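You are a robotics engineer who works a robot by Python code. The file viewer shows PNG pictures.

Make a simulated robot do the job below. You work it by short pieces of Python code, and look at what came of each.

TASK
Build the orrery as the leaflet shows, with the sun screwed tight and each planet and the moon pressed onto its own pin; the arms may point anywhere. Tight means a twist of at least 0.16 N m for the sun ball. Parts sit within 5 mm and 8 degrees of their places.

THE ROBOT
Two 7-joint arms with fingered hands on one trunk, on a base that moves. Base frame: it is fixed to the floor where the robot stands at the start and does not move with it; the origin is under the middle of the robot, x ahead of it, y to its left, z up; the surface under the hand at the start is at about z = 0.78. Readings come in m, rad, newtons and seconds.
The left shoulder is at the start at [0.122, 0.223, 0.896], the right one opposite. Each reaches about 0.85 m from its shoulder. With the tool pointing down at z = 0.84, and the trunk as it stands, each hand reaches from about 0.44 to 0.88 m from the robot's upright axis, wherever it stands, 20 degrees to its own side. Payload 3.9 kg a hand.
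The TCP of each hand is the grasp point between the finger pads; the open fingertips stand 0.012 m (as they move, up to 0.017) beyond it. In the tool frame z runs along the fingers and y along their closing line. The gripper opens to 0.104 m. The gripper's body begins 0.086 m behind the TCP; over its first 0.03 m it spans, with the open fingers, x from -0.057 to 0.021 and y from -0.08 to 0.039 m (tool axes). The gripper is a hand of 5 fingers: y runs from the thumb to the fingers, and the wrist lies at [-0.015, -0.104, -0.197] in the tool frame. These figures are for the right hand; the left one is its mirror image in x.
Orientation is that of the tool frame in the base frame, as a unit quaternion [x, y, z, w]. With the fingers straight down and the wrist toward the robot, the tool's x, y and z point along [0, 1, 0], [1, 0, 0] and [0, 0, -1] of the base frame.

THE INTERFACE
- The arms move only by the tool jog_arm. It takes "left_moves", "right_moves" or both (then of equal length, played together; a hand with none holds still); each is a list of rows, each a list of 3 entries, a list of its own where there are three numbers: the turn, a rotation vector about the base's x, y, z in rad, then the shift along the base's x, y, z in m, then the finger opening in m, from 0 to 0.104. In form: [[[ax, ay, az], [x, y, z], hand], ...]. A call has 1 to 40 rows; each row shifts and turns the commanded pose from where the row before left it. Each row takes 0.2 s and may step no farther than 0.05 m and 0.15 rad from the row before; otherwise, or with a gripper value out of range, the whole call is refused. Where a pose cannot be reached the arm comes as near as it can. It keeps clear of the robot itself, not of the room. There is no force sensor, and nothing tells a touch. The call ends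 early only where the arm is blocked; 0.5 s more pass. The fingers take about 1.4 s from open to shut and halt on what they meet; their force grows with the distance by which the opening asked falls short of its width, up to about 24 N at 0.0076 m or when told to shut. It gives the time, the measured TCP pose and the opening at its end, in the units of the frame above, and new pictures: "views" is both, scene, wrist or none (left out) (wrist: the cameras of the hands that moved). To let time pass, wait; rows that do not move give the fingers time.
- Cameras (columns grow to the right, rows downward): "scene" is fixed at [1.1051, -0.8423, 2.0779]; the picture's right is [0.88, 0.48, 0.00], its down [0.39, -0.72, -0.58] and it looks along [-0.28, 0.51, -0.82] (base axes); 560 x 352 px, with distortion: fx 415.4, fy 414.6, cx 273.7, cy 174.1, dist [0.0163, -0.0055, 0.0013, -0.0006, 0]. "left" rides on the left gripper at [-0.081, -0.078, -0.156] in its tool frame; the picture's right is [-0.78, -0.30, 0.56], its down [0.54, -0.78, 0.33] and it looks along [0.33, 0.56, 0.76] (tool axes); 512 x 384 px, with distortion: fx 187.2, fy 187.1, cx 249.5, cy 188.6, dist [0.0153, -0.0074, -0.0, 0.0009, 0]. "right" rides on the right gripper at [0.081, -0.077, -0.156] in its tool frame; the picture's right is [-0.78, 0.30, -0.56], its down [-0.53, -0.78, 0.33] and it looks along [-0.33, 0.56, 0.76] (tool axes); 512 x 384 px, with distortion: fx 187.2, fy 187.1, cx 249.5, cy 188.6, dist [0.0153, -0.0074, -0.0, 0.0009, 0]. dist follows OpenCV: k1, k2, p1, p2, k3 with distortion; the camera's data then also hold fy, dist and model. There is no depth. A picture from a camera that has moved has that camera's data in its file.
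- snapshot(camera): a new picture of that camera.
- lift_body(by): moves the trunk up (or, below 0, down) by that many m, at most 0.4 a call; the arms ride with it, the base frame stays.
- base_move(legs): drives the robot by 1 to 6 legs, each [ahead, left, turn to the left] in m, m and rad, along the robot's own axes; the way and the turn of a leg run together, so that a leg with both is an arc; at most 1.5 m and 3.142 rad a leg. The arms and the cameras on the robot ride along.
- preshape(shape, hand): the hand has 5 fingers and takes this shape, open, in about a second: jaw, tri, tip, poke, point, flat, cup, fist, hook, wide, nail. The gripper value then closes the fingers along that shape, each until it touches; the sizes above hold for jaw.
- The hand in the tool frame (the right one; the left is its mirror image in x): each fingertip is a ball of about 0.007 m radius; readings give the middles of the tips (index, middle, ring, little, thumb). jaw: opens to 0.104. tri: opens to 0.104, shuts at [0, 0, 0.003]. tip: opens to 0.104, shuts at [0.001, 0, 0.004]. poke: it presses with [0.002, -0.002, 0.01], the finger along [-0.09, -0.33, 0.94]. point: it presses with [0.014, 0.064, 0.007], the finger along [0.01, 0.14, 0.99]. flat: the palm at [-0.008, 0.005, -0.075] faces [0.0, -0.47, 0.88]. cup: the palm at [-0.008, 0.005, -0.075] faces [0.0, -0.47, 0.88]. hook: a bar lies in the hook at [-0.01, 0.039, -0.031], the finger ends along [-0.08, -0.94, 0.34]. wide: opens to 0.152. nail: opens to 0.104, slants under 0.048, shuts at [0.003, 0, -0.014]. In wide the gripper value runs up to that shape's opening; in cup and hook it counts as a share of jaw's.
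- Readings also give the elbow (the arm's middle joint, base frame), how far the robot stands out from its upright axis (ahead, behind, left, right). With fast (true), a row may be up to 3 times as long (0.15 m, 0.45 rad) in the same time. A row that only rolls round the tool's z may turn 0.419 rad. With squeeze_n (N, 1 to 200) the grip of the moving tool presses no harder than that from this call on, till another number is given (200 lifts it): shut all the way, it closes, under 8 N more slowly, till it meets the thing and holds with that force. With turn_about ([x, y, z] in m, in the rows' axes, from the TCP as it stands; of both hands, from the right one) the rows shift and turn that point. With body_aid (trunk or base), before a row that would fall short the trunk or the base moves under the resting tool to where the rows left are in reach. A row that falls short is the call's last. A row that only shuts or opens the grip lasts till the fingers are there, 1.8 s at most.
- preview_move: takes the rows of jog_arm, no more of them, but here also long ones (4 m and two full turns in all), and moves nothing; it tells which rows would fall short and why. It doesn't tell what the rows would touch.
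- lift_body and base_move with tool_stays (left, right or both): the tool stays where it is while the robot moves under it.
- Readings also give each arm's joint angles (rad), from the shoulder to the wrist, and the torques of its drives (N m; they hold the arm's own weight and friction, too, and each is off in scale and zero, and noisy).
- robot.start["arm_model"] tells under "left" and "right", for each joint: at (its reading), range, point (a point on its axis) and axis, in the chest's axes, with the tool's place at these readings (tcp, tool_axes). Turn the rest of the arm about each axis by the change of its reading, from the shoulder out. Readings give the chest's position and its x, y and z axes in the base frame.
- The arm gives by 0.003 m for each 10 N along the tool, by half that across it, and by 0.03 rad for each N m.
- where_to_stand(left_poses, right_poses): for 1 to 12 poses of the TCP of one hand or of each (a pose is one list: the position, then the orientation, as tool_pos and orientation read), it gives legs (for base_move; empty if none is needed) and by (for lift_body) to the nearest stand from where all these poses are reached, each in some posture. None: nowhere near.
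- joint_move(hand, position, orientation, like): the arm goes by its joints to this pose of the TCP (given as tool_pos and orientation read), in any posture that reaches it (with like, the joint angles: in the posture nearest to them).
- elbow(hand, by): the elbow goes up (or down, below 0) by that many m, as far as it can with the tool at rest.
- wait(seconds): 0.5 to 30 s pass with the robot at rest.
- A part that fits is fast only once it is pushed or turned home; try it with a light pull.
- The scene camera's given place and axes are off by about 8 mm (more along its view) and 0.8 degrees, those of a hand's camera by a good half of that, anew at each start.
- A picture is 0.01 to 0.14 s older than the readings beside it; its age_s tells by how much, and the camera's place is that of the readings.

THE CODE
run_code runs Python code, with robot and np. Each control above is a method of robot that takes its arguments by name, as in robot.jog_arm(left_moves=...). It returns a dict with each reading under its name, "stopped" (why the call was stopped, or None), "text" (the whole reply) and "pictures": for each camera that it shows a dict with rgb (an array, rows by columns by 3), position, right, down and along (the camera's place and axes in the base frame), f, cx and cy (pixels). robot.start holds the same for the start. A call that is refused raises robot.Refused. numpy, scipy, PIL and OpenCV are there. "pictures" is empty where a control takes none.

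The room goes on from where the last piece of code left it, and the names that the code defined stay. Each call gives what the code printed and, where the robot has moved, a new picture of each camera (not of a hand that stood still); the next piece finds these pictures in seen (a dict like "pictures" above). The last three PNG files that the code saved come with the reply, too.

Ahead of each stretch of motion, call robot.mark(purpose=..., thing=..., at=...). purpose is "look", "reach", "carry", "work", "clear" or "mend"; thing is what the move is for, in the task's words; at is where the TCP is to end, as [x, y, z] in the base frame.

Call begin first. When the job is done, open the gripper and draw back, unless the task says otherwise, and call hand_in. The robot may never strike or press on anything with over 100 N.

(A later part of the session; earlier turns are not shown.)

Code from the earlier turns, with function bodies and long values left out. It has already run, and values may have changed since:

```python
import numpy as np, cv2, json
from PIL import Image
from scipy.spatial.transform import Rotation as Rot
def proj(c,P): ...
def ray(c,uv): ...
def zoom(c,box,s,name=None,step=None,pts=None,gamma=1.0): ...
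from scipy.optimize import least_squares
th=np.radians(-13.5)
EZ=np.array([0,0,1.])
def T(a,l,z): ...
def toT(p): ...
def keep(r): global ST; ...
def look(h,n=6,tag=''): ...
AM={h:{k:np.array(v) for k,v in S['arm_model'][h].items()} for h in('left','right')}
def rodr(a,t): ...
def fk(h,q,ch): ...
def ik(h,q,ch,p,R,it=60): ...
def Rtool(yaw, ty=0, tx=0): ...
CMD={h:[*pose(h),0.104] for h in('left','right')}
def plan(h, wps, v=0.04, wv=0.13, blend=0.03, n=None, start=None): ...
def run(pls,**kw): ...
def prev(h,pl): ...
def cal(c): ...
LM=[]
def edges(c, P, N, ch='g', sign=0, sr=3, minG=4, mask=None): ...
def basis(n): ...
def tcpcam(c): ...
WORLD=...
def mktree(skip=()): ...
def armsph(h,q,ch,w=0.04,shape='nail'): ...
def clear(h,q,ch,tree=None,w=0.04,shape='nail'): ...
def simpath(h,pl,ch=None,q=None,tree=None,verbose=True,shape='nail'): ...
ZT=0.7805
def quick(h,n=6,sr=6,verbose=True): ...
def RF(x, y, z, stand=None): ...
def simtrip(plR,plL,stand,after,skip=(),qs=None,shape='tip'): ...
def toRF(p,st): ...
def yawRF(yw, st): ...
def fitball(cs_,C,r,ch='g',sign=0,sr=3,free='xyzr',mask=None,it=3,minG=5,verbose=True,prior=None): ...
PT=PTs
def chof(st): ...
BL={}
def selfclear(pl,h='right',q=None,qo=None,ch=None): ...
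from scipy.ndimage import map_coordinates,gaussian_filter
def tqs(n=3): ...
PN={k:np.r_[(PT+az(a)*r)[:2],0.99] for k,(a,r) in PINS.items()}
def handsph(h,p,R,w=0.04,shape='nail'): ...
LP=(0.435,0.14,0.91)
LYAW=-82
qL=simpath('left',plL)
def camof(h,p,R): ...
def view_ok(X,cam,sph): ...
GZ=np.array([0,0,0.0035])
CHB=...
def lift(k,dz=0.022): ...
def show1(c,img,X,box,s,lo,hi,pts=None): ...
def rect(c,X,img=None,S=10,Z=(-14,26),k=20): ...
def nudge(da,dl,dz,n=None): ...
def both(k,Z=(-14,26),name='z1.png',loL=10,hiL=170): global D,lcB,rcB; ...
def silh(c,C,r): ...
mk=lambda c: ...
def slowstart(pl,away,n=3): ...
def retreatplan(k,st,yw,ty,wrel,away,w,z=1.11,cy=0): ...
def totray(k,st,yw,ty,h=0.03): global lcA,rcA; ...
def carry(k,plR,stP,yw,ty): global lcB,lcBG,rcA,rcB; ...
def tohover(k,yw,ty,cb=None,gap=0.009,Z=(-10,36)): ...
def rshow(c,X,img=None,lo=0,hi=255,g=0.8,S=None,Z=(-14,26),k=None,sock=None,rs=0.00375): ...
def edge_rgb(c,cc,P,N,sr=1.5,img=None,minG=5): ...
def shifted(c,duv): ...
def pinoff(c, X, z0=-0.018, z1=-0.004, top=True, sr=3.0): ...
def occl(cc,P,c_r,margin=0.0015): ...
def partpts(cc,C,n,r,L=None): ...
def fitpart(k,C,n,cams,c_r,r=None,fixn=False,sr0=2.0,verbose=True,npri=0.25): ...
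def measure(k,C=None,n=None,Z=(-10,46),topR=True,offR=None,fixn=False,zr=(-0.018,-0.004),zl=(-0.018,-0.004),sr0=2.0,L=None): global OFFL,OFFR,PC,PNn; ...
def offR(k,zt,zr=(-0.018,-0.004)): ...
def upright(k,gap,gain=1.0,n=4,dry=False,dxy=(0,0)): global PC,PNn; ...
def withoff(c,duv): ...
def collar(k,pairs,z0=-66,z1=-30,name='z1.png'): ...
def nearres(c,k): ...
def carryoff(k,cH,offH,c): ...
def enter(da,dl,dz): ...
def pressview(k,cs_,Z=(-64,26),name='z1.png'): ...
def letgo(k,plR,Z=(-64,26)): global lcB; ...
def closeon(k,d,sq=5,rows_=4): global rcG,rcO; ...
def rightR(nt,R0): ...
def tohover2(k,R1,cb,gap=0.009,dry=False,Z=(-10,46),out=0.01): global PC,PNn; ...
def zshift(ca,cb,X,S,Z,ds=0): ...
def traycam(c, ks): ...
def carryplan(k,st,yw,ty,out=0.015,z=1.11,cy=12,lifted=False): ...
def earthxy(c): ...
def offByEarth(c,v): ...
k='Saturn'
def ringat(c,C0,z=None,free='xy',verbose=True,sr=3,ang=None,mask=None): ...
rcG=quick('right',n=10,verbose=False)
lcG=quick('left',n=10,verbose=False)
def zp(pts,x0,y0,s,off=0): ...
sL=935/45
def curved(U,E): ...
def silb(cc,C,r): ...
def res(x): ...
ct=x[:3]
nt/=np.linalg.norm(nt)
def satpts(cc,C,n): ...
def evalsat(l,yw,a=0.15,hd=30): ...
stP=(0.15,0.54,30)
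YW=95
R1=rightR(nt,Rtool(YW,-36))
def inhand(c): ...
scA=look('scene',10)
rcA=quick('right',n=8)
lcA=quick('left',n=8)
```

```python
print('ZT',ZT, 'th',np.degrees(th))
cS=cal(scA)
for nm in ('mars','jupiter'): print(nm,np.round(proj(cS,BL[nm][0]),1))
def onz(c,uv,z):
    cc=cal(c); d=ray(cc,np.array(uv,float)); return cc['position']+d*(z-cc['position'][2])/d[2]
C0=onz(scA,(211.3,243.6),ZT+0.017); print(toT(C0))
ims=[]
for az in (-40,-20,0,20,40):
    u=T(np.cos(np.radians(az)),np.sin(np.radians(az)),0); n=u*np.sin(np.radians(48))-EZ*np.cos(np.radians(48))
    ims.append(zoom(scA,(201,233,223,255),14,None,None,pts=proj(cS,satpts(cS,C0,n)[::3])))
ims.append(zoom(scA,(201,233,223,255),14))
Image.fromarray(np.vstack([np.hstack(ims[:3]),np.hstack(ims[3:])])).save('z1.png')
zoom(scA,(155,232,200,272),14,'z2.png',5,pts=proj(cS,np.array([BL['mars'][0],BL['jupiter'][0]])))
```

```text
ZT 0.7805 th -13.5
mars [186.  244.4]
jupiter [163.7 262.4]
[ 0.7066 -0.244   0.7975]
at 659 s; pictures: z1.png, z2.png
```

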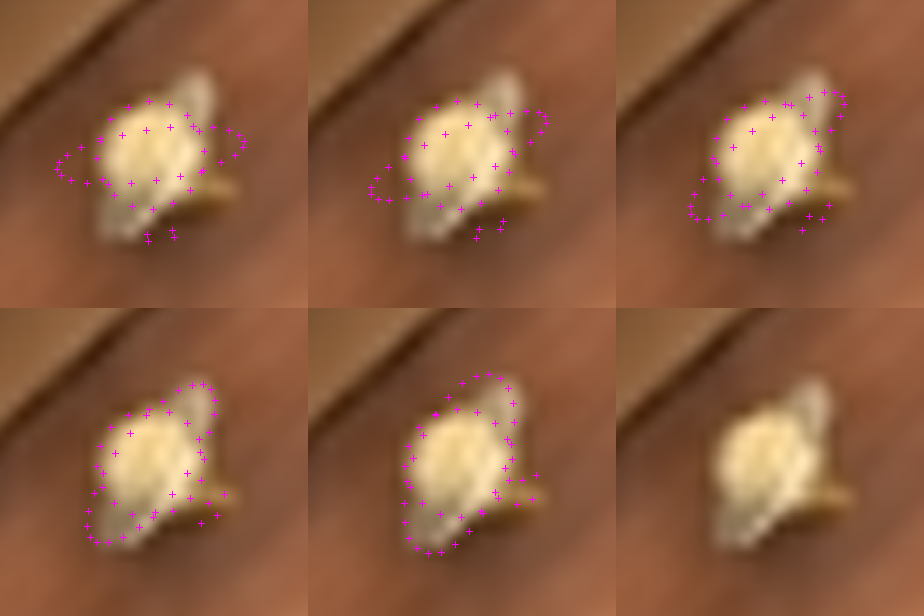

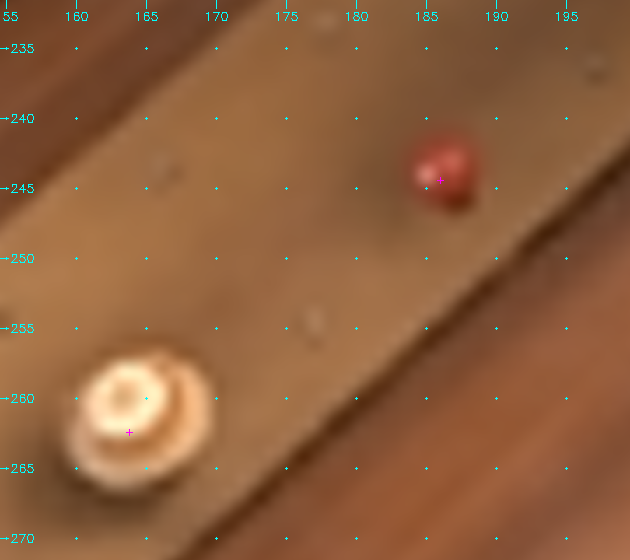

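```python
for uv in ((215.3,226.8),(200,240.3),(180,257.3)): print('tray edge',toT(onz(scA,uv,0.790)))
for uv in ((161.5,245.5),(238,212),(268,275)): print('tray edge R',toT(onz(rcA,uv,0.790)))
def evalsat2(l,yw,al=48,a=0.15,hd=30,dz=0,verbose=True,ct_=GZ,ntt=None):
    st=(a,l,hd); ch=chof(st); ch=(ch[0]+[0,0,dz],)+tuple(ch[1:]); pl_=RF(*LP,st); cL=camof('left',pl_,Rtool(LYAW+hd)); X=PN['Saturn']
    n_=np.array([0,np.sin(np.radians(al)),np.cos(np.radians(al))]) if ntt is None else ntt
    R=rightR(n_,Rtool(yw)); p=X+[0,0,0.0125]-R@ct_; cR=camof('right',p+[0,0,0.009],R)
    q=np.array(ST['right_joint angles']); p0,R0,_,_=fk('right',q,ch)
    for pp,RR,w in plan('right',[(np.r_[p0[:2],1.1],None,0.02),(p+[0,0,0.1],R,0.02),(p,R,0.02)],start=(p0,R0,0.02)): q,e=ik('right',q,ch,pp,RR,30)
    lo,hi=AM['right']['range'].T; mm=np.minimum(q-lo,hi-q); tr=mktree(('pinSaturn',))
    cl={kk:int(v*1000) for kk,v in clear('right',q,ch,tr,0.045,'tri').items() if v<0.06}
    So=armsph('left',qL,chof(st),0.03,'nail'); Sr=armsph('right',q,ch,0.03,'tri'); sc=min((np.linalg.norm(P[:,None]-P2[None],axis=2).min()-r1-r2,k1,k2) for k1,(P,r1) in Sr.items() for k2,(P2,r2) in So.items())
    f=lambda c:(lambda d:(np.degrees(np.arctan2(d[1],d[0]))%360,np.degrees(np.arcsin(d[2]/np.linalg.norm(d)))))(toT(c['position']-X))
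    H=handsph('right',p+[0,0,0.009],R,0.023,'tri')
    print('l',l,'yaw',yw,'al',al,'ik %.4f lim %.2f j%d'%(e,mm.min(),mm.argmin()+1),cl,'self %d %s %s'%(sc[0]*1000,sc[1],sc[2]),'L %.0f %.0f'%f(cL),'R %.0f %.0f'%f(cR),'visL %.1f'%(1000*view_ok(X+[0,0,0.003],cL,H)),np.round(q,2),np.round(toT(fk('right',q,ch)[2][3]),2))
print(AM['right']['range'].T, type(chof(stP)))
for l in (0.48,0.54):
    for yw in (-60,-40,-20,0,20,40,60,80,100,120,140,160): evalsat2(l,yw)
```

```text
tray edge [ 0.6672 -0.1905  0.79  ]
tray edge [ 0.6665 -0.2594  0.79  ]
tray edge [ 0.664  -0.3436  0.79  ]
tray edge R [ 0.5764 -0.1913  0.79  ]
tray edge R [ 0.6728 -0.1925  0.79  ]
tray edge R [ 0.6747 -0.2795  0.79  ]
[[-1.1519 -0.4014 -2.5656  0.0349 -2.8623 -2.0071 -3.002 ]
 [ 2.9671  2.5656  2.5656  2.5133  2.8623  2.0071  3.002 ]] <class 'tuple'>
l 0.48 yaw -60 al 48 ik 0.0000 lim 0.29 j6 {'tips': 36, 'curl': 39, 'body': 51} self 100 tips body L 172 17 R 351 60 visL 8.4 [ 1.35  0.13 -1.05  1.04  1.24 -1.71  2.38] [0.56 0.43 1.13]
l 0.48 yaw -40 al 48 ik 0.0000 lim 0.29 j6 {'tips': 22, 'curl': 53, 'body': 44} self 97 tips body L 172 17 R 11 60 visL 8.4 [ 1.42  0.06 -1.09  0.82  1.3  -1.72  1.92] [0.56 0.45 1.15]
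l 0.48 yaw -20 al 48 ik 0.0000 lim 0.28 j6 {'tips': 22, 'curl': 37, 'body': 42} self 95 tips body L 172 17 R 31 60 visL 8.4 [ 1.5  -0.08 -1.14  0.48  1.33 -1.72  1.41] [0.53 0.49 1.18]
l 0.48 yaw 0 al 48 ik 0.0175 lim 0.24 j6 {'tips': 30, 'curl': 37, 'body': 43} self 91 tips body L 172 17 R 51 60 visL 8.4 [ 1.53 -0.13 -1.17  0.41  1.32 -1.76  1.04] [0.52 0.51 1.19]
l 0.48 yaw 20 al 48 ik 0.0417 lim 0.22 j6 {'tips': 41, 'curl': 33, 'body': 45} self 98 tips body L 172 17 R 71 60 visL 8.4 [ 1.55 -0.18 -1.24  0.33  1.33 -1.79  0.69] [0.51 0.52 1.19]
l 0.48 yaw 40 al 48 ik 0.0607 lim 0.04 j4 {'tips': 48, 'curl': 36, 'body': 54} self 102 tips curl L 172 17 R 91 60 visL 8.4 [ 1.6  -0.33 -1.29  0.07  1.31 -1.77  0.23] [0.47 0.55 1.21]
l 0.48 yaw 60 al 48 ik 0.0663 lim 0.00 j4 {'tips': 42, 'curl': 50} self 99 cam wrist L 172 17 R 111 60 visL 7.7 [ 1.61 -0.39 -1.35  0.03  1.3  -1.77 -0.1 ] [0.46 0.56 1.21]
l 0.48 yaw 80 al 48 ik 0.0675 lim 0.00 j2 {'tips': 43} self 94 cam wrist L 172 17 R 131 60 visL 5.2 [ 1.61 -0.4  -1.39  0.06  1.29 -1.76 -0.4 ] [0.45 0.57 1.21]
l 0.48 yaw 100 al 48 ik 0.0751 lim 0.00 j2 {'tips': 53, 'curl': 53} self 103 body body L 172 17 R 151 60 visL 1.4 [ 1.61 -0.4  -1.44  0.03  1.3  -1.72 -0.73] [0.45 0.57 1.21]
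l 0.48 yaw 120 al 48 ik 0.0690 lim 0.00 j2 {'tips': 41, 'curl': 52} self 103 body body L 172 17 R 171 60 visL -3.5 [ 1.61 -0.4  -1.48  0.03  1.31 -1.68 -1.04] [0.45 0.57 1.21]
l 0.48 yaw 140 al 48 ik 0.0046 lim 0.00 j2 {} self 41 body body L 172 17 R 191 60 visL -6.8 [ 1.61 -0.4  -1.57  0.3   1.4  -1.65 -1.23] [0.45 0.57 1.2 ]
l 0.48 yaw 160 al 48 ik 0.0000 lim 0.18 j2 {} self 32 body body L 172 17 R 211 60 visL -4.3 [ 1.58 -0.22 -1.5   0.69  1.31 -1.65 -1.37] [0.5  0.53 1.2 ]
l 0.54 yaw -60 al 48 ik 0.0000 lim 0.26 j6 {'tips': 36, 'curl': 39, 'body': 51} self 124 tips body L 160 16 R 351 60 visL 8.4 [ 1.3   0.32 -1.04  1.31  1.3  -1.75  2.45] [0.58 0.43 1.12]
l 0.54 yaw -40 al 48 ik 0.0000 lim 0.24 j6 {'tips': 22, 'curl': 53, 'body': 44} self 123 tips body L 160 16 R 11 60 visL 8.4 [ 1.35  0.27 -1.08  1.14  1.36 -1.76  2.02] [0.58 0.45 1.13]
l 0.54 yaw -20 al 48 ik 0.0000 lim 0.22 j6 {'tips': 22, 'curl': 37, 'body': 42} self 124 tips body L 160 16 R 31 60 visL 8.4 [ 1.41  0.19 -1.13  0.94  1.38 -1.79  1.58] [0.57 0.47 1.15]
l 0.54 yaw 0 al 48 ik 0.0000 lim 0.20 j6 {'tips': 37, 'curl': 26, 'body': 41} self 126 tips body L 160 16 R 51 60 visL 8.4 [ 1.48  0.08 -1.19  0.71  1.39 -1.8   1.14] [0.56 0.51 1.17]
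l 0.54 yaw 20 al 48 ik 0.0000 lim 0.20 j6 {'tips': 58, 'curl': 31, 'body': 53} self 131 tips body L 160 16 R 71 60 visL 8.4 [ 1.54 -0.08 -1.25  0.42  1.37 -1.8   0.67] [0.53 0.55 1.19]
l 0.54 yaw 40 al 48 ik 0.0089 lim 0.02 j4 {'curl': 48} self 131 tips curl L 160 16 R 91 60 visL 8.2 [ 1.6  -0.29 -1.31  0.06  1.34 -1.78  0.17] [0.48 0.6  1.21]
l 0.54 yaw 60 al 48 ik 0.0150 lim 0.00 j4 {} self 126 tips curl L 160 16 R 111 60 visL 6.5 [ 1.6  -0.34 -1.36  0.03  1.33 -1.77 -0.16] [0.47 0.61 1.21]
l 0.54 yaw 80 al 48 ik 0.0106 lim 0.03 j4 {} self 109 tips body L 160 16 R 131 60 visL 3.2 [ 1.6  -0.37 -1.4   0.07  1.32 -1.76 -0.45] [0.46 0.62 1.21]
l 0.54 yaw 100 al 48 ik 0.0000 lim 0.15 j2 {} self 86 body body L 160 16 R 151 60 visL -1.3 [ 1.58 -0.25 -1.43  0.39  1.33 -1.77 -0.6 ] [0.49 0.6  1.2 ]
l 0.54 yaw 120 al 48 ik 0.0000 lim 0.24 j6 {} self 65 body body L 160 16 R 171 60 visL -6.4 [ 1.56 -0.14 -1.46  0.69  1.33 -1.77 -0.76] [0.52 0.57 1.19]
l 0.54 yaw 140 al 48 ik 0.0000 lim 0.27 j6 {} self 55 body body L 160 16 R 191 60 visL -5.6 [ 1.56 -0.05 -1.47  0.92  1.33 -1.74 -0.97] [0.54 0.55 1.19]
l 0.54 yaw 160 al 48 ik 0.0000 lim 0.30 j6 {} self 50 body body L 160 16 R 211 60 visL 1.1 [ 1.56  0.03 -1.48  1.13  1.32 -1.71 -1.2 ] [0.55 0.52 1.19]
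at 659 s; pictures: none, as the robot has not moved
```

```python
p,R=tcpcam(rcG); cL=cal(lcG)
def ontool(uv,x):
    d=ray(cL,np.array(uv,float))@R; o=(cL['position']-p)@R; return np.round(1000*(o+d*(x-o[0])/d[0]),1)
for nm,px,x in (('itip',(1280,690),0.0085),('iDIP',(1165,688),0.0155),('iPIP',(985,590),0.0165),('ttip',(1445,455),0.0),('tIP',(1470,255),0.009)):
    print(nm,ontool(zp([px],222,55,sL,770)[0],x))
# rectified view of the finger plane
def toolplane(c,p,R,x,Y=(-50,60),Z=(-60,25),k=9):
    y=np.arange(Y[0]*k,Y[1]*k)/k; z=np.arange(Z[0]*k,Z[1]*k)/k; YY,ZZ=np.meshgrid(y,z)
    uv=proj(cal(c),p+0.001*np.stack([0*YY+x,YY,ZZ],-1)@R.T).astype(np.float32); im=cv2.remap(c['rgbf'].astype(np.float32),uv[...,0],uv[...,1],cv2.INTER_CUBIC)
    im=np.ascontiguousarray((255*np.clip(im/255,0,1)**0.75).astype(np.uint8))
    for a in range(Y[0],Y[1],5):
        for b in range(Z[0],Z[1],5): cv2.circle(im,((a-Y[0])*k,(b-Z[0])*k),2 if a==0 or b==0 else 1,(0,255,255),-1)
    return im
Image.fromarray(toolplane(lcG,p,R,6)).save('z1.png')
```

```text
itip [ 8.5 14.7  2.9]
iDIP [ 15.5  24.5 -10.9]
iPIP [ 16.5  33.1 -34.1]
ttip [ -0.  -15.2   0.8]
tIP [  9.  -28.4 -18.9]
at 659 s; pictures: z1.png
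```

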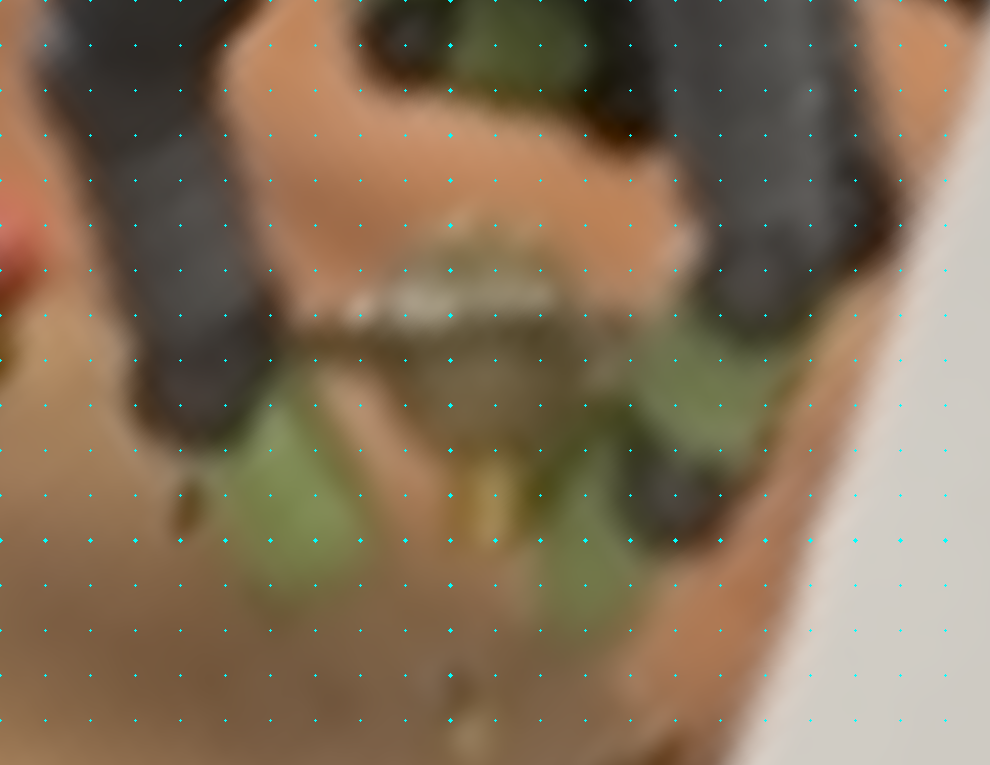

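```python
R1=Rtool(27); h=C0-R1@GZ+[0,0,0.04]; p,R,w=CMD['right']
CMD['right'][2]=0.0015
pl=plan('right',[((p+h)/2+[0,0,0.008],Rtool(33),0.025),(h,R1,0.042)],v=0.02)
simpath('right',pl+[(h-[0,0,0.04],R1,0.042)],shape='tri'); prev('right',pl+[(h-[0,0,0.04],R1,0.042)])
robot.mark(purpose='mend',thing='Saturn',at=[float(x) for x in h-[0,0,0.04]])
r=run({'right':pl},squeeze_n=200); assert not r['stopped']
rcA=quick('right',n=8); lcA=quick('left',n=8); scB=look('scene',8)
u=T(np.cos(np.radians(27)),np.sin(np.radians(27)),0); n0=u*np.sin(np.radians(48))-EZ*np.cos(np.radians(48))
uv=np.round(proj(cal(rcA),C0)); zoom(rcA,(uv[0]-40,uv[1]-40,uv[0]+40,uv[1]+40),11,'z1.png',10,gamma=0.8,pts=proj(cal(rcA),satpts(cal(rcA),C0,n0)[::2])); print(uv)
```

```text
sim right 6 err 0.0001 lim 0.44(j4) upper:52 fore:36 wrist:54 tips:35 curl:49 thenar:55 body:63 cam:50 [ 0.78  1.13 -1.24  1.9   0.52 -0.91  1.11] [ 0.526 -0.577  1.092]
every row is in reach
right T [ 0.7101 -0.2436  0.8419] err mm [3.5 0.5 0.9] rot [-0.001  0.006  0.003] w 0.038 J [0.876, 1.18, -1.246, 1.969, 0.623, -0.976, 1.075] elb [ 0.53  -0.586  1.11 ]
["right joints allow a turn about the tool's z of: [2.269, -3.491]"]
t 660.9 chest [0.0859, -0.2381, 1.2012]
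few 0
loc 110 med 0.05 [ 0.4  1.  -1.5 -0.8 -0.6 -0.6]
[230. 231.]
at 661 s; pictures: scene, right, z1.png
```

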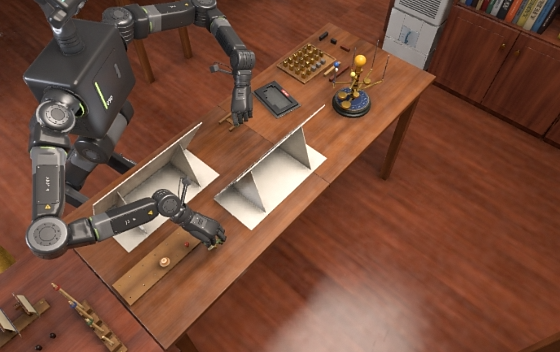

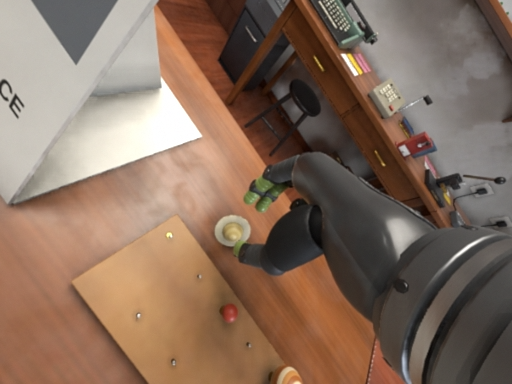

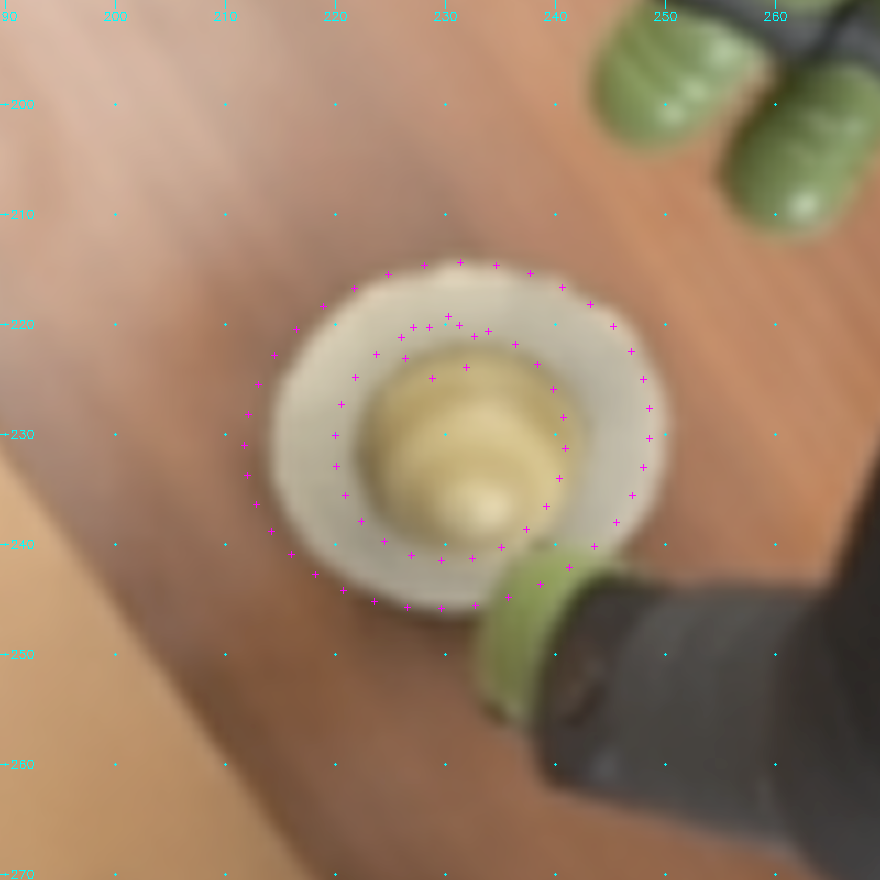

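```python
def nfrom(az,al): return T(np.cos(az),np.sin(az),0)*np.sin(al)-EZ*np.cos(al)
def nangles(n): v=toT(n); return np.arctan2(v[1],v[0]),np.arccos(-v[2])
def notfinger(c,grow=2.0):
    f=c['rgbf']; m=((f[...,1]-f[...,0]>4)&(f[...,1]-f[...,2]>15))|((f.max(2)<75)&(f[...,0]-f[...,2]<14))
    D=cv2.distanceTransform((~m).astype(np.uint8),cv2.DIST_L2,5)
    return lambda E:map_coordinates(D,[E[:,1],E[:,0]],order=1,mode='nearest')>grow
def fitsat(cs_,C,n,sz=None,sal=None,sr=3,ball=True,verbose=True,masks=None,RR=0.02195,it=4):
    x=np.r_[C,n]; x0=x.copy(); e1,e2,_=basis(n); x=np.r_[C,0,0]; nf=lambda x:(lambda v:v/np.linalg.norm(v))(n+x[3]*e1+x[4]*e2)
    def rp(x):
        nn=nf(x); a=e1-nn*(nn@e1); a/=np.linalg.norm(a); b=np.cross(nn,a); an=np.radians(np.arange(0,360,4)); N=np.cos(an)[:,None]*a+np.sin(an)[:,None]*b; return x[:3]+RR*N,N
    for t in range(it):
        D=[]
        for j,c in enumerate(cs_):
            P,N=rp(x); cc=cal(c); E,nn,ok=edges(c,P,N,(0,0,1),-1,sr if t==0 else 1.5,4,masks[j] if masks else notfinger(c))
            v=P-cc['position']; v/=np.linalg.norm(v,axis=1)[:,None]; w=x[:3]-cc['position']; ok&=np.linalg.norm(w-(v@w)[:,None]*v,axis=1)>0.0135
            D.append((cc,E,nn,ok))
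        def f(x):
            r=[(((proj(cc,rp(x)[0])-E)*nn).sum(1))[ok] for cc,E,nn,ok in D]
            if sz: r.append([(x[2]-sz[0])/sz[1]])
            if sal: r.append([(np.degrees(nangles(nf(x))[1])-sal[0])/sal[1]])
            return np.concatenate(r)
        o=least_squares(f,x,loss='cauchy',f_scale=0.5 if t==0 else 0.25,x_scale=[0.001]*3+[0.03]*2); x=o.x
    p,R=tcpcam(cs_[0]); n1=nf(x)
    if verbose: print('sat',toT(x[:3]),'az,al',np.round(np.degrees(nangles(n1)),1),'n',[int(d[3].sum()) for d in D],'med %.2f'%np.median(np.abs(o.fun)),'| tool',np.round(1000*(x[:3]-p)@R,1),np.round(n1@R,3))
    return x[:3],n1
C1,n1=fitsat([rcA],C0+T(0.002,-0.002,0),n0)
C2,n2=fitsat([rcA],C1,n1,sz=(0.7975,0.0002))
print(np.round(1000*rcA['tips'][[0,1,4]],1).tolist()); traycam(rcA,['Mars'] ) if False else None
Xm,_=fitball([rcA],BL['mars'][0],0.0077,ch=CHB['Mars'],free='xy',sr=4)
for uv in ((177,217),(205,257),(245,315)): print('tray edge R',toT(onz(rcA,uv,0.790)))
zoom(rcA,(uv0:=200,200,270,270),12,'z1.png',10,gamma=0.8,pts=proj(cal(rcA),satpts(cal(rcA),C2,n2)[::2]));
```

```text
sat [ 0.7103 -0.2464  0.7941] az,al [22.2 48.3] n [80] med 0.10 | tool [-5.1  1.5 46.3] [-0.066  0.747  0.662]
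sat [ 0.7103 -0.2464  0.7941] az,al [22.4 48. ] n [80] med 0.09 | tool [-5.1  1.5 46.4] [-0.063  0.744  0.665]
[[8.8, 28.4, 3.8], [-9.4, 26.4, 3.9], [0.2, -28.5, 2.5]]
ball [ 0.6505 -0.3031  0.8043] r 0.0077 n [72] med 0.21
tray edge R [ 0.6677 -0.1952  0.79  ]
tray edge R [ 0.667  -0.2484  0.79  ]
tray edge R [ 0.6655 -0.3266  0.79  ]
at 661 s; pictures: z1.png
```

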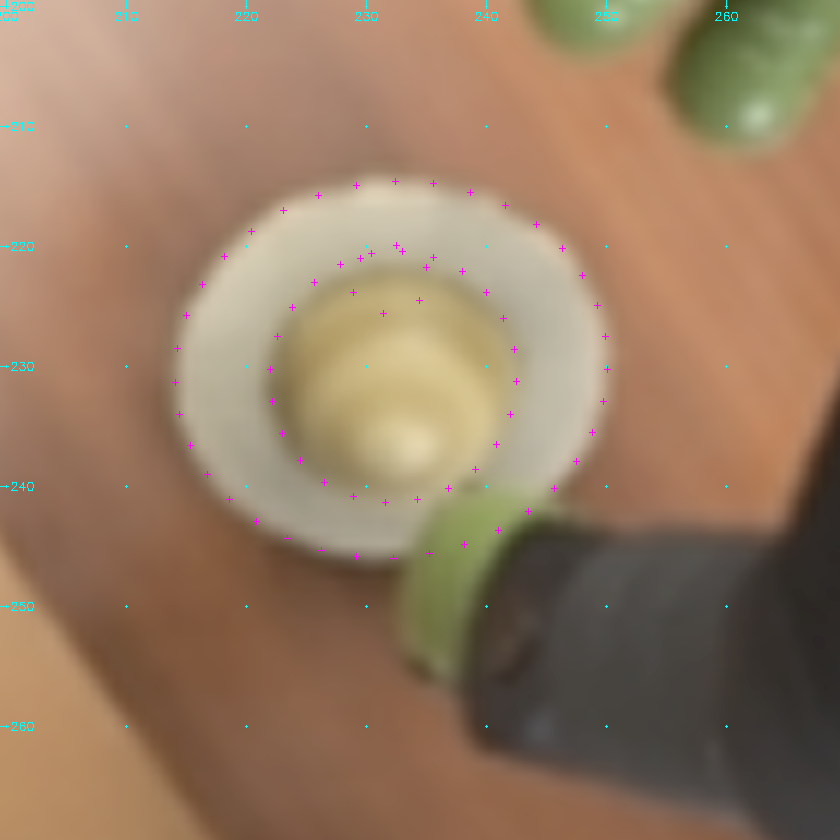

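```python
cc=cal(rcA); v=C2-cc['position']; C3=cc['position']+v*(0.7972-cc['position'][2])/v[2]; p,R=tcpcam(rcA); print(toT(C3),np.round(1000*(C3-p)@R,1))
rcH=rcA
GS=np.array([0.0002,0.0010,0.0037])
pc,Rc,w=CMD['right']; Rz=rodr([0,0,1],np.radians(-4.7)); R1=Rz@Rc; tg=pc+(C3-Rz@R@GS-p)
pl=plan('right',[(np.r_[tg[:2],pc[2]-0.014],R1,None),(tg,None,None)],v=0.012,blend=0.006); pl=pl[:-1]+[((pl[-2][0]+2*tg)/3,R1,w),pl[-1]]
for q_ in pl: print(np.round(1000*toT(q_[0]-tg),1))
r=run({'right':pl}); assert not r['stopped']
rcA=quick('right',n=8); print(np.round(1000*rcA['tips'][[0,1,4]],1).tolist())
C4,n4=fitsat([rcA],C3,n2); C5,n5=fitsat([rcA,rcH],C3,n2)
cc=cal(rcA); v=C4-cc['position']; C6=cc['position']+v*(0.7972-cc['position'][2])/v[2]; p,R=tcpcam(rcA); print(toT(C6),np.round(1000*(C6-p)@R,1))
zoom(rcA,(212,185,287,260),12,'z1.png',10,gamma=0.8,pts=proj(cal(rcA),satpts(cal(rcA),C4,n4)[::2]));
```

```text
[ 0.7087 -0.2457  0.7972] [-3.8  0.3 43.3]
[-0.6  2.5 34.7]
[-0.1  0.4 25.6]
[-0.   0.  14.5]
[ 0. -0.  5.]
[0.  0.  1.7]
[0. 0. 0.]
right T [ 0.7096 -0.247   0.8026] err mm [2.1 0.9 1.2] rot [0.002 0.006 0.002] w 0.04 J [0.796, 1.126, -1.253, 1.906, 0.501, -0.972, 1.203] elb [ 0.531 -0.575  1.094]
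["right joints allow a turn about the tool's z of: [2.269, -0.698]"]
t 662.5 chest [0.0859, -0.238, 1.2012]
few 0
[[8.8, 28.4, 3.8], [-8.0, 28.3, 4.1], [0.2, -28.5, 2.5]]
sat [ 0.711  -0.2468  0.7943] az,al [22.3 47.2] n [83] med 0.10 | tool [-2.1  3.1  7.6] [-0.002  0.738  0.675]
sat [ 0.7096 -0.2462  0.7961] az,al [23.  48.8] n [84, 80] med 0.18 | tool [-0.9  2.   5.9] [0.007 0.756 0.654]
[ 0.7092 -0.246   0.7972] [-0.6  1.7  4.7]
at 662 s; pictures: scene, right, z1.png
```

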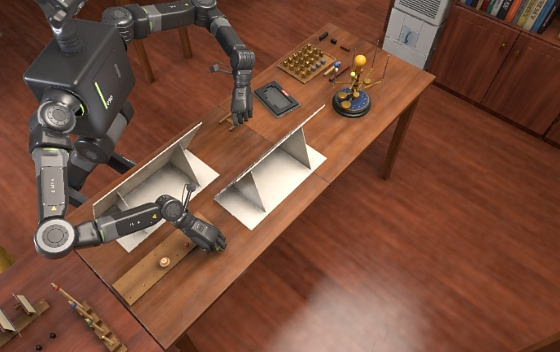

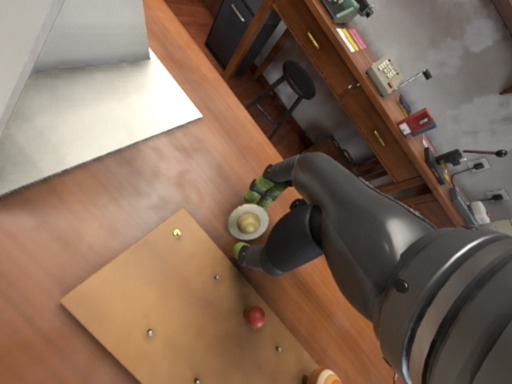

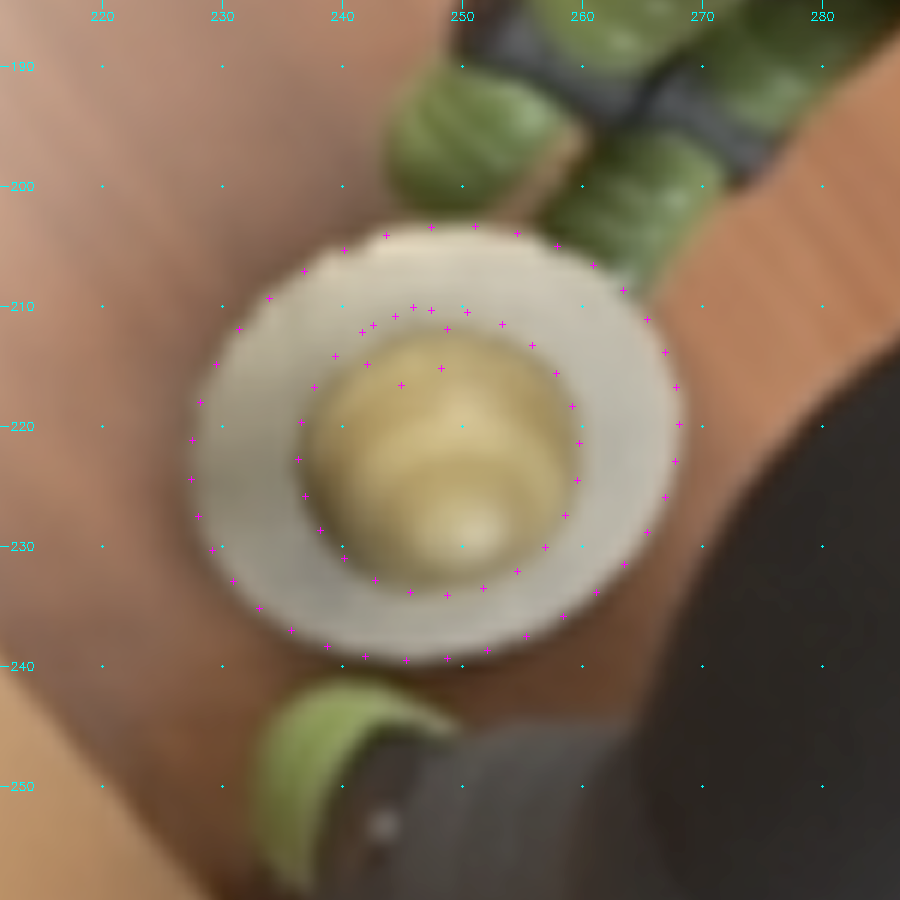

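```python
P=np.array([toT(L['X']) for L in LM if L['on'] and len(L['obs'])>3]); m=(P[:,2]>0.772)&(P[:,2]<0.788)&(P[:,1]<0.1)&(P[:,0]>0.3)&(P[:,0]<0.95)
print(np.round(P[m],4))
for c in (lcG,):
    Xc=T(0.62,-0.1925,0.790)
    Image.fromarray(rshow(c,Xc,None,10,220,S=50,Z=(-25,15),k=10)).save('z1.png'); print(toT(cal(c)['position']-Xc))
# scene-camera triangulation with the hand camera
zoom(scB,(195,225,235,262),20,'z2.png',5,pts=proj(cal(scB),np.array([C4,C6])));
```

```text
[]
[-0.2641  0.3381  0.2793]
at 662 s; pictures: z1.png, z2.png
```

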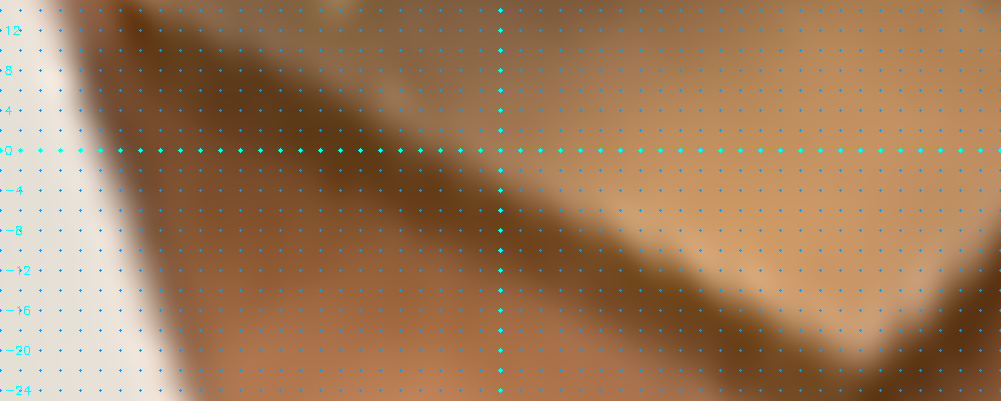

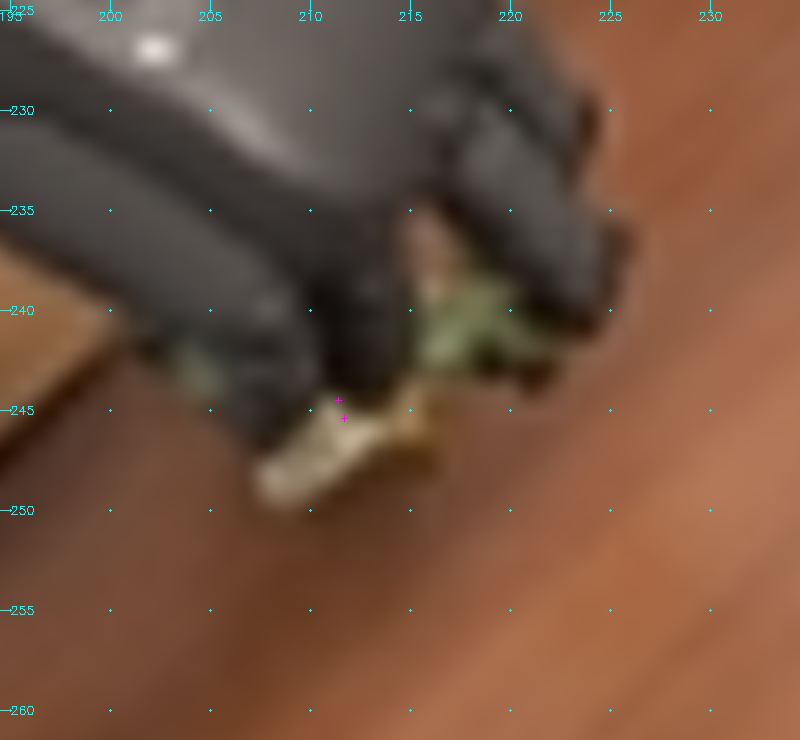

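```python
p,R,w=CMD['right']; rcO=rcA; p1=p+R@np.array([-0.0010,0.0009,0.0016])
r=run({'right':[(p1,R,w)]*2+[(p1,R,0.0)]*4},squeeze_n=5)
rcG=quick('right',n=8,verbose=False); print(np.round(1000*rcG['tips'][[0,1,4]],1).tolist())
Cg,ng=fitsat([rcG],C6,n5,sr=4)
Image.fromarray(np.hstack([zoom(rcO,(218,188,280,255),12,None,10,gamma=0.8),zoom(rcG,(218,188,280,255),12,None,10,gamma=0.8,pts=proj(cal(rcG),satpts(cal(rcG),Cg,ng)[::2]))])).save('z1.png')
```

```text
right T [ 0.7108 -0.247   0.8005] err mm [2.1 1.4 0.7] rot [0.002 0.006 0.002] w 0.0181 J [0.792, 1.124, -1.253, 1.901, 0.499, -0.967, 1.201] elb [ 0.53  -0.573  1.092]
["right joints allow a turn about the tool's z of: [2.269, -0.524]"]
t 664.7 chest [0.0859, -0.238, 1.2012]
few 0
[[9.1, 14.8, 4.5], [-7.9, 15.6, 4.1], [-1.3, -17.8, 2.9]]
sat [ 0.7095 -0.2484  0.7945] az,al [23.9 47. ] n [56] med 0.09 | tool [-1.5  0.7  4.8] [0.018 0.736 0.677]
at 665 s; pictures: scene, right, z1.png
```

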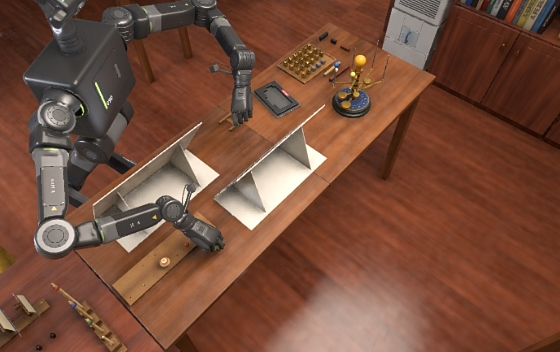

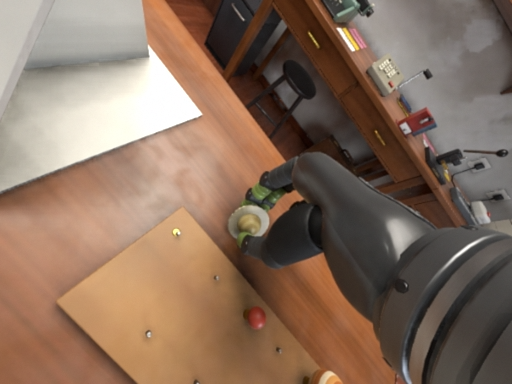

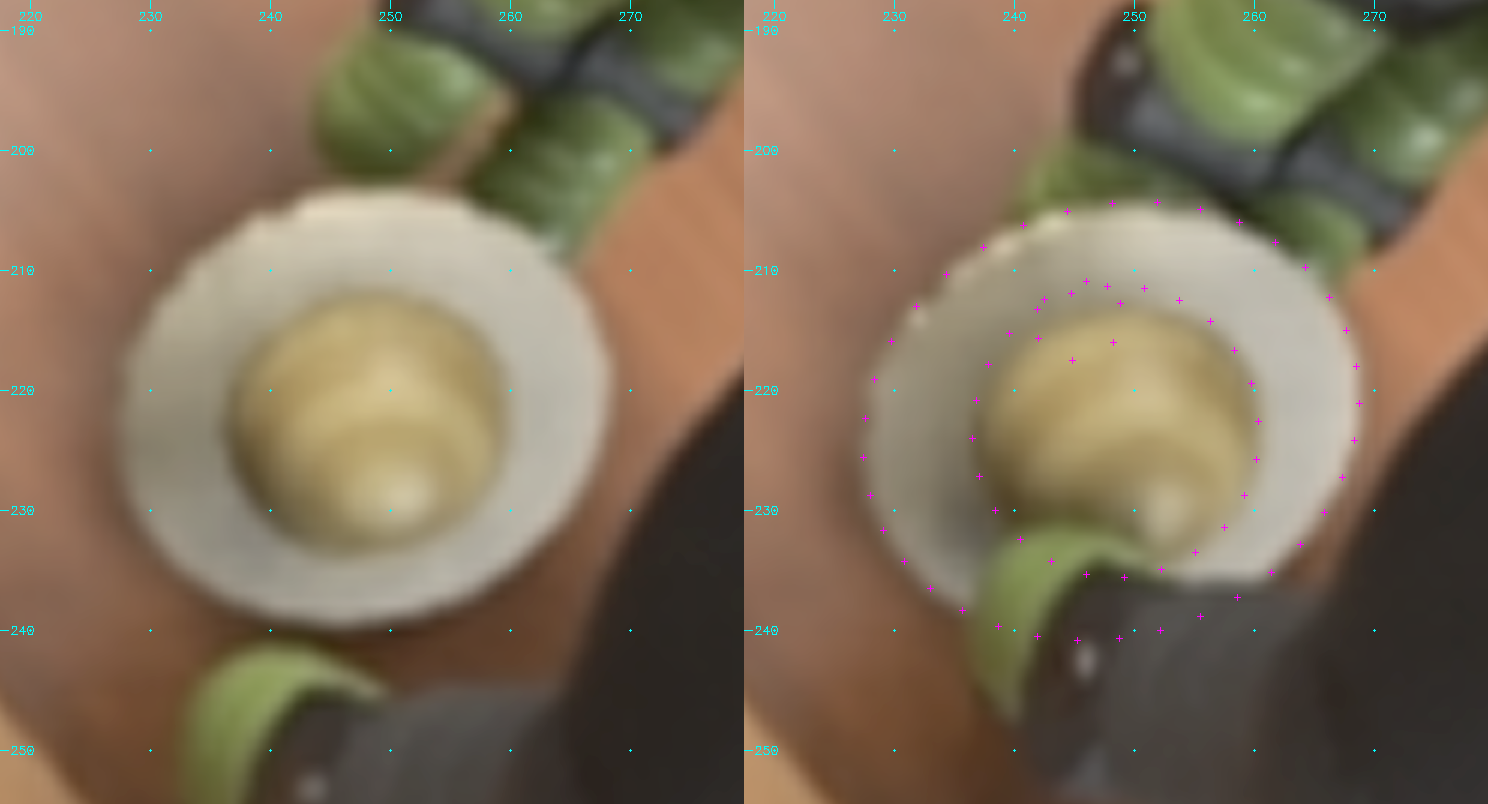

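```python
lift(k,0.012)
rcA=quick('right',n=8,verbose=False); print(np.round(1000*rcA['tips'][[0,1,4]],1).tolist())
def tooled(c,Cw,nw): p,R=tcpcam(c); return (Cw-p)@R,nw@R
ct,nt=tooled(rcG,Cg,ng)
def refit(c,ct,nt,sr=3):
    p,R=tcpcam(c); C_,n_=fitsat([c],p+R@ct,R@nt,sr=sr); return tooled(c,C_,n_)
ct2,nt2=refit(rcA,ct,nt)
Image.fromarray(np.hstack([zoom(c,(218,188,280,255),12,None,10,gamma=0.8,pts=inhand(c)[::2]) for c in (rcG,rcA)])).save('z1.png')
```

```text
right T [ 0.7105 -0.2482  0.8134] err mm [1.8 0.2 1.6] rot [0.002 0.006 0.002] w 0.0181 J [0.81, 1.14, -1.241, 1.922, 0.529, -0.986, 1.183] elb [ 0.529 -0.577  1.095]
["right joints allow a turn about the tool's z of: [2.269, -0.698]"]
t 666.1 chest [0.0859, -0.238, 1.2012]
few 0
[[9.1, 14.8, 4.5], [-7.9, 15.6, 4.1], [-1.3, -17.8, 2.9]]
sat [ 0.7116 -0.249   0.8075] az,al [24.7 46.1] n [56] med 0.09 | tool [-1.4  0.6  4.5] [0.029 0.723 0.69 ]
at 666 s; pictures: scene, right, z1.png
```

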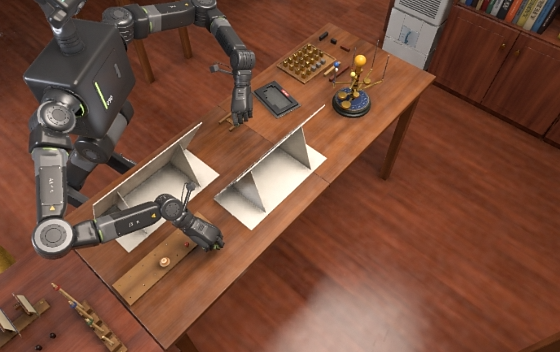

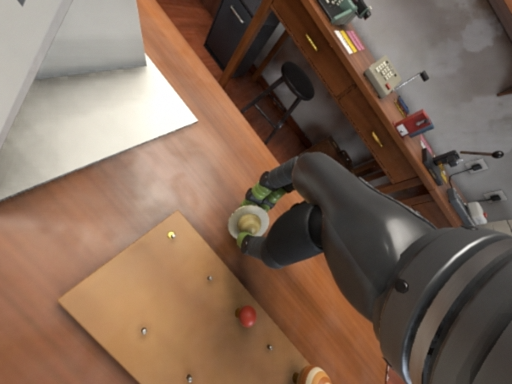

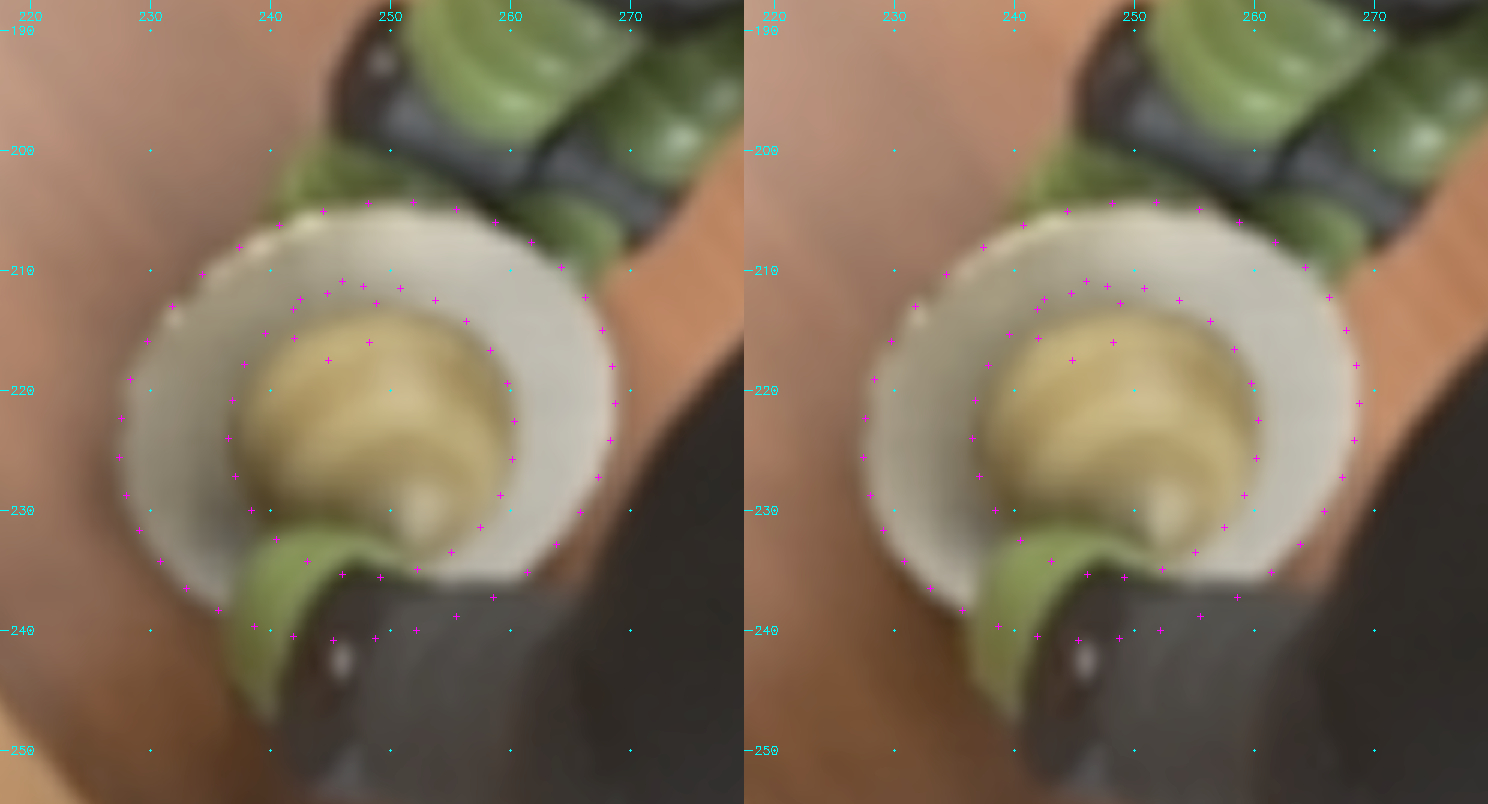

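```python
nt=np.array([0.02,0.733,0.68]); nt/=np.linalg.norm(nt); ct=np.array([-0.0004,-0.0003,0.0028])
for l in (0.54,0.57):
    for yw_ in (-20,-10,0,10,20): evalsat2(l,yw_,ct_=ct,ntt=nt)
def Rsat(yaw,f=1.0):
    R0=Rtool(yaw); rv=Rot.from_matrix(rightR(nt,R0)@R0.T).as_rotvec(); return Rot.from_rotvec(rv*f).as_matrix()@R0
stP=(0.15,0.55,30); YW=5
p,R,w=CMD['right']; d=PN[k]-PT; d[2]=0; d/=np.linalg.norm(d)
hv=PN[k]+[0,0,0.009+0.0197]-Rsat(YW)@ct
tg=RF(*toRF(np.r_[(hv+T(-0.01,0,0))[:2],1.10],stP))
wps=[(p+T(0,0,0.05),None,None),(p+T(-0.01,0,0.14),None,None),(np.r_[(p+T(-0.02,0,0))[:2],1.06],Rsat(20,0.2),None),(tg,Rsat(yawRF(YW,stP),0.7),None)]
plR=plan('right',wps); prev('right',plR); selfclear(plR)
ch_,q_,o_=simtrip(plR,None,stP,{'right':[(hv+[0,0,0.035],Rsat(YW),None),(hv-[0,0,0.02],None,None)]},skip=('pinSaturn',),shape='tri')
for q in plR: print(np.round(toT(q[0]),3),end=' ')
```

```text
l 0.54 yaw -20 al 48 ik 0.0000 lim 0.17 j6 {'tips': 23, 'curl': 37, 'body': 43} self 123 tips body L 160 16 R 34 60 visL 8.2 [ 1.4   0.16 -1.07  0.92  1.31 -1.83  1.56] [0.57 0.48 1.15]
l 0.54 yaw -10 al 48 ik 0.0000 lim 0.17 j6 {'tips': 29, 'curl': 33, 'body': 42} self 124 tips body L 160 16 R 44 60 visL 8.2 [ 1.43  0.11 -1.1   0.81  1.31 -1.83  1.35] [0.56 0.5  1.16]
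l 0.54 yaw 0 al 48 ik 0.0000 lim 0.17 j6 {'tips': 38, 'curl': 27, 'body': 43} self 126 tips body L 160 16 R 54 60 visL 8.2 [ 1.46  0.05 -1.14  0.7   1.31 -1.83  1.13] [0.55 0.52 1.17]
l 0.54 yaw 10 al 48 ik 0.0000 lim 0.18 j6 {'tips': 49, 'curl': 27, 'body': 47} self 128 tips body L 160 16 R 64 60 visL 8.2 [ 1.5  -0.01 -1.17  0.58  1.31 -1.83  0.9 ] [0.54 0.53 1.18]
l 0.54 yaw 20 al 48 ik 0.0000 lim 0.19 j6 {'tips': 59, 'curl': 33, 'body': 55} self 130 tips body L 160 16 R 74 60 visL 8.2 [ 1.53 -0.09 -1.2   0.44  1.3  -1.82  0.67] [0.53 0.56 1.19]
l 0.57 yaw -20 al 48 ik 0.0000 lim 0.15 j6 {'tips': 23, 'curl': 37, 'body': 43} self 144 tips body L 155 15 R 34 60 visL 8.2 [ 1.36  0.26 -1.07  1.07  1.34 -1.86  1.61] [0.58 0.48 1.14]
l 0.57 yaw -10 al 48 ik 0.0000 lim 0.15 j6 {'tips': 29, 'curl': 33, 'body': 42} self 145 tips body L 155 15 R 44 60 visL 8.2 [ 1.39  0.22 -1.1   0.98  1.34 -1.86  1.4 ] [0.58 0.49 1.15]
l 0.57 yaw 0 al 48 ik 0.0000 lim 0.14 j6 {'tips': 38, 'curl': 27, 'body': 43} self 147 tips body L 155 15 R 54 60 visL 8.2 [ 1.42  0.18 -1.13  0.9   1.34 -1.86  1.19] [0.57 0.51 1.15]
l 0.57 yaw 10 al 48 ik 0.0000 lim 0.14 j6 {'tips': 49, 'curl': 27, 'body': 47} self 149 tips body L 155 15 R 64 60 visL 8.2 [ 1.45  0.13 -1.16  0.81  1.33 -1.87  0.99] [0.57 0.52 1.16]
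l 0.57 yaw 20 al 48 ik 0.0000 lim 0.14 j6 {'tips': 59, 'curl': 33, 'body': 55} self 151 tips body L 155 15 R 74 60 visL 8.2 [ 1.47  0.08 -1.19  0.73  1.33 -1.86  0.79] [0.56 0.54 1.17]
every row is in reach
self (0.162, 'tips', 'body', array([0.63, 0.04, 1.1 ]))
sim right 16 err 0.0000 lim 0.05(j6) upper:59 fore:48 tips:52 curl:60 [ 1.6   0.13 -1.12  1.03  1.26 -1.95  1.25] [ 0.579 -0.242  1.213]
drive right tips:57 curl:76 tcp [0.623 0.785 1.1  ]
drive left tips:99 curl:68 body:70 tcp [0.457 0.886 0.912]
sim right 5 err 0.0001 lim 0.06(j6) tips:43 curl:23 body:41 [ 1.45  0.07 -1.14  0.72  1.3  -1.84  1.04] [0.557 0.522 1.163]
[ 0.709 -0.248  0.829] [ 0.708 -0.248  0.86 ] [ 0.705 -0.248  0.897] [ 0.701 -0.248  0.934] [ 0.697 -0.248  0.972] [ 0.693 -0.248  1.009] [ 0.69  -0.246  1.044] [ 0.684 -0.224  1.062] [ 0.677 -0.189  1.068] [ 0.67  -0.153  1.073] [ 0.662 -0.116  1.078] [ 0.655 -0.08   1.083] [ 0.648 -0.044  1.088] [ 0.641 -0.007  1.093] [0.635 0.024 1.098] [0.631 0.04  1.1  ]
at 666 s; pictures: scene
```

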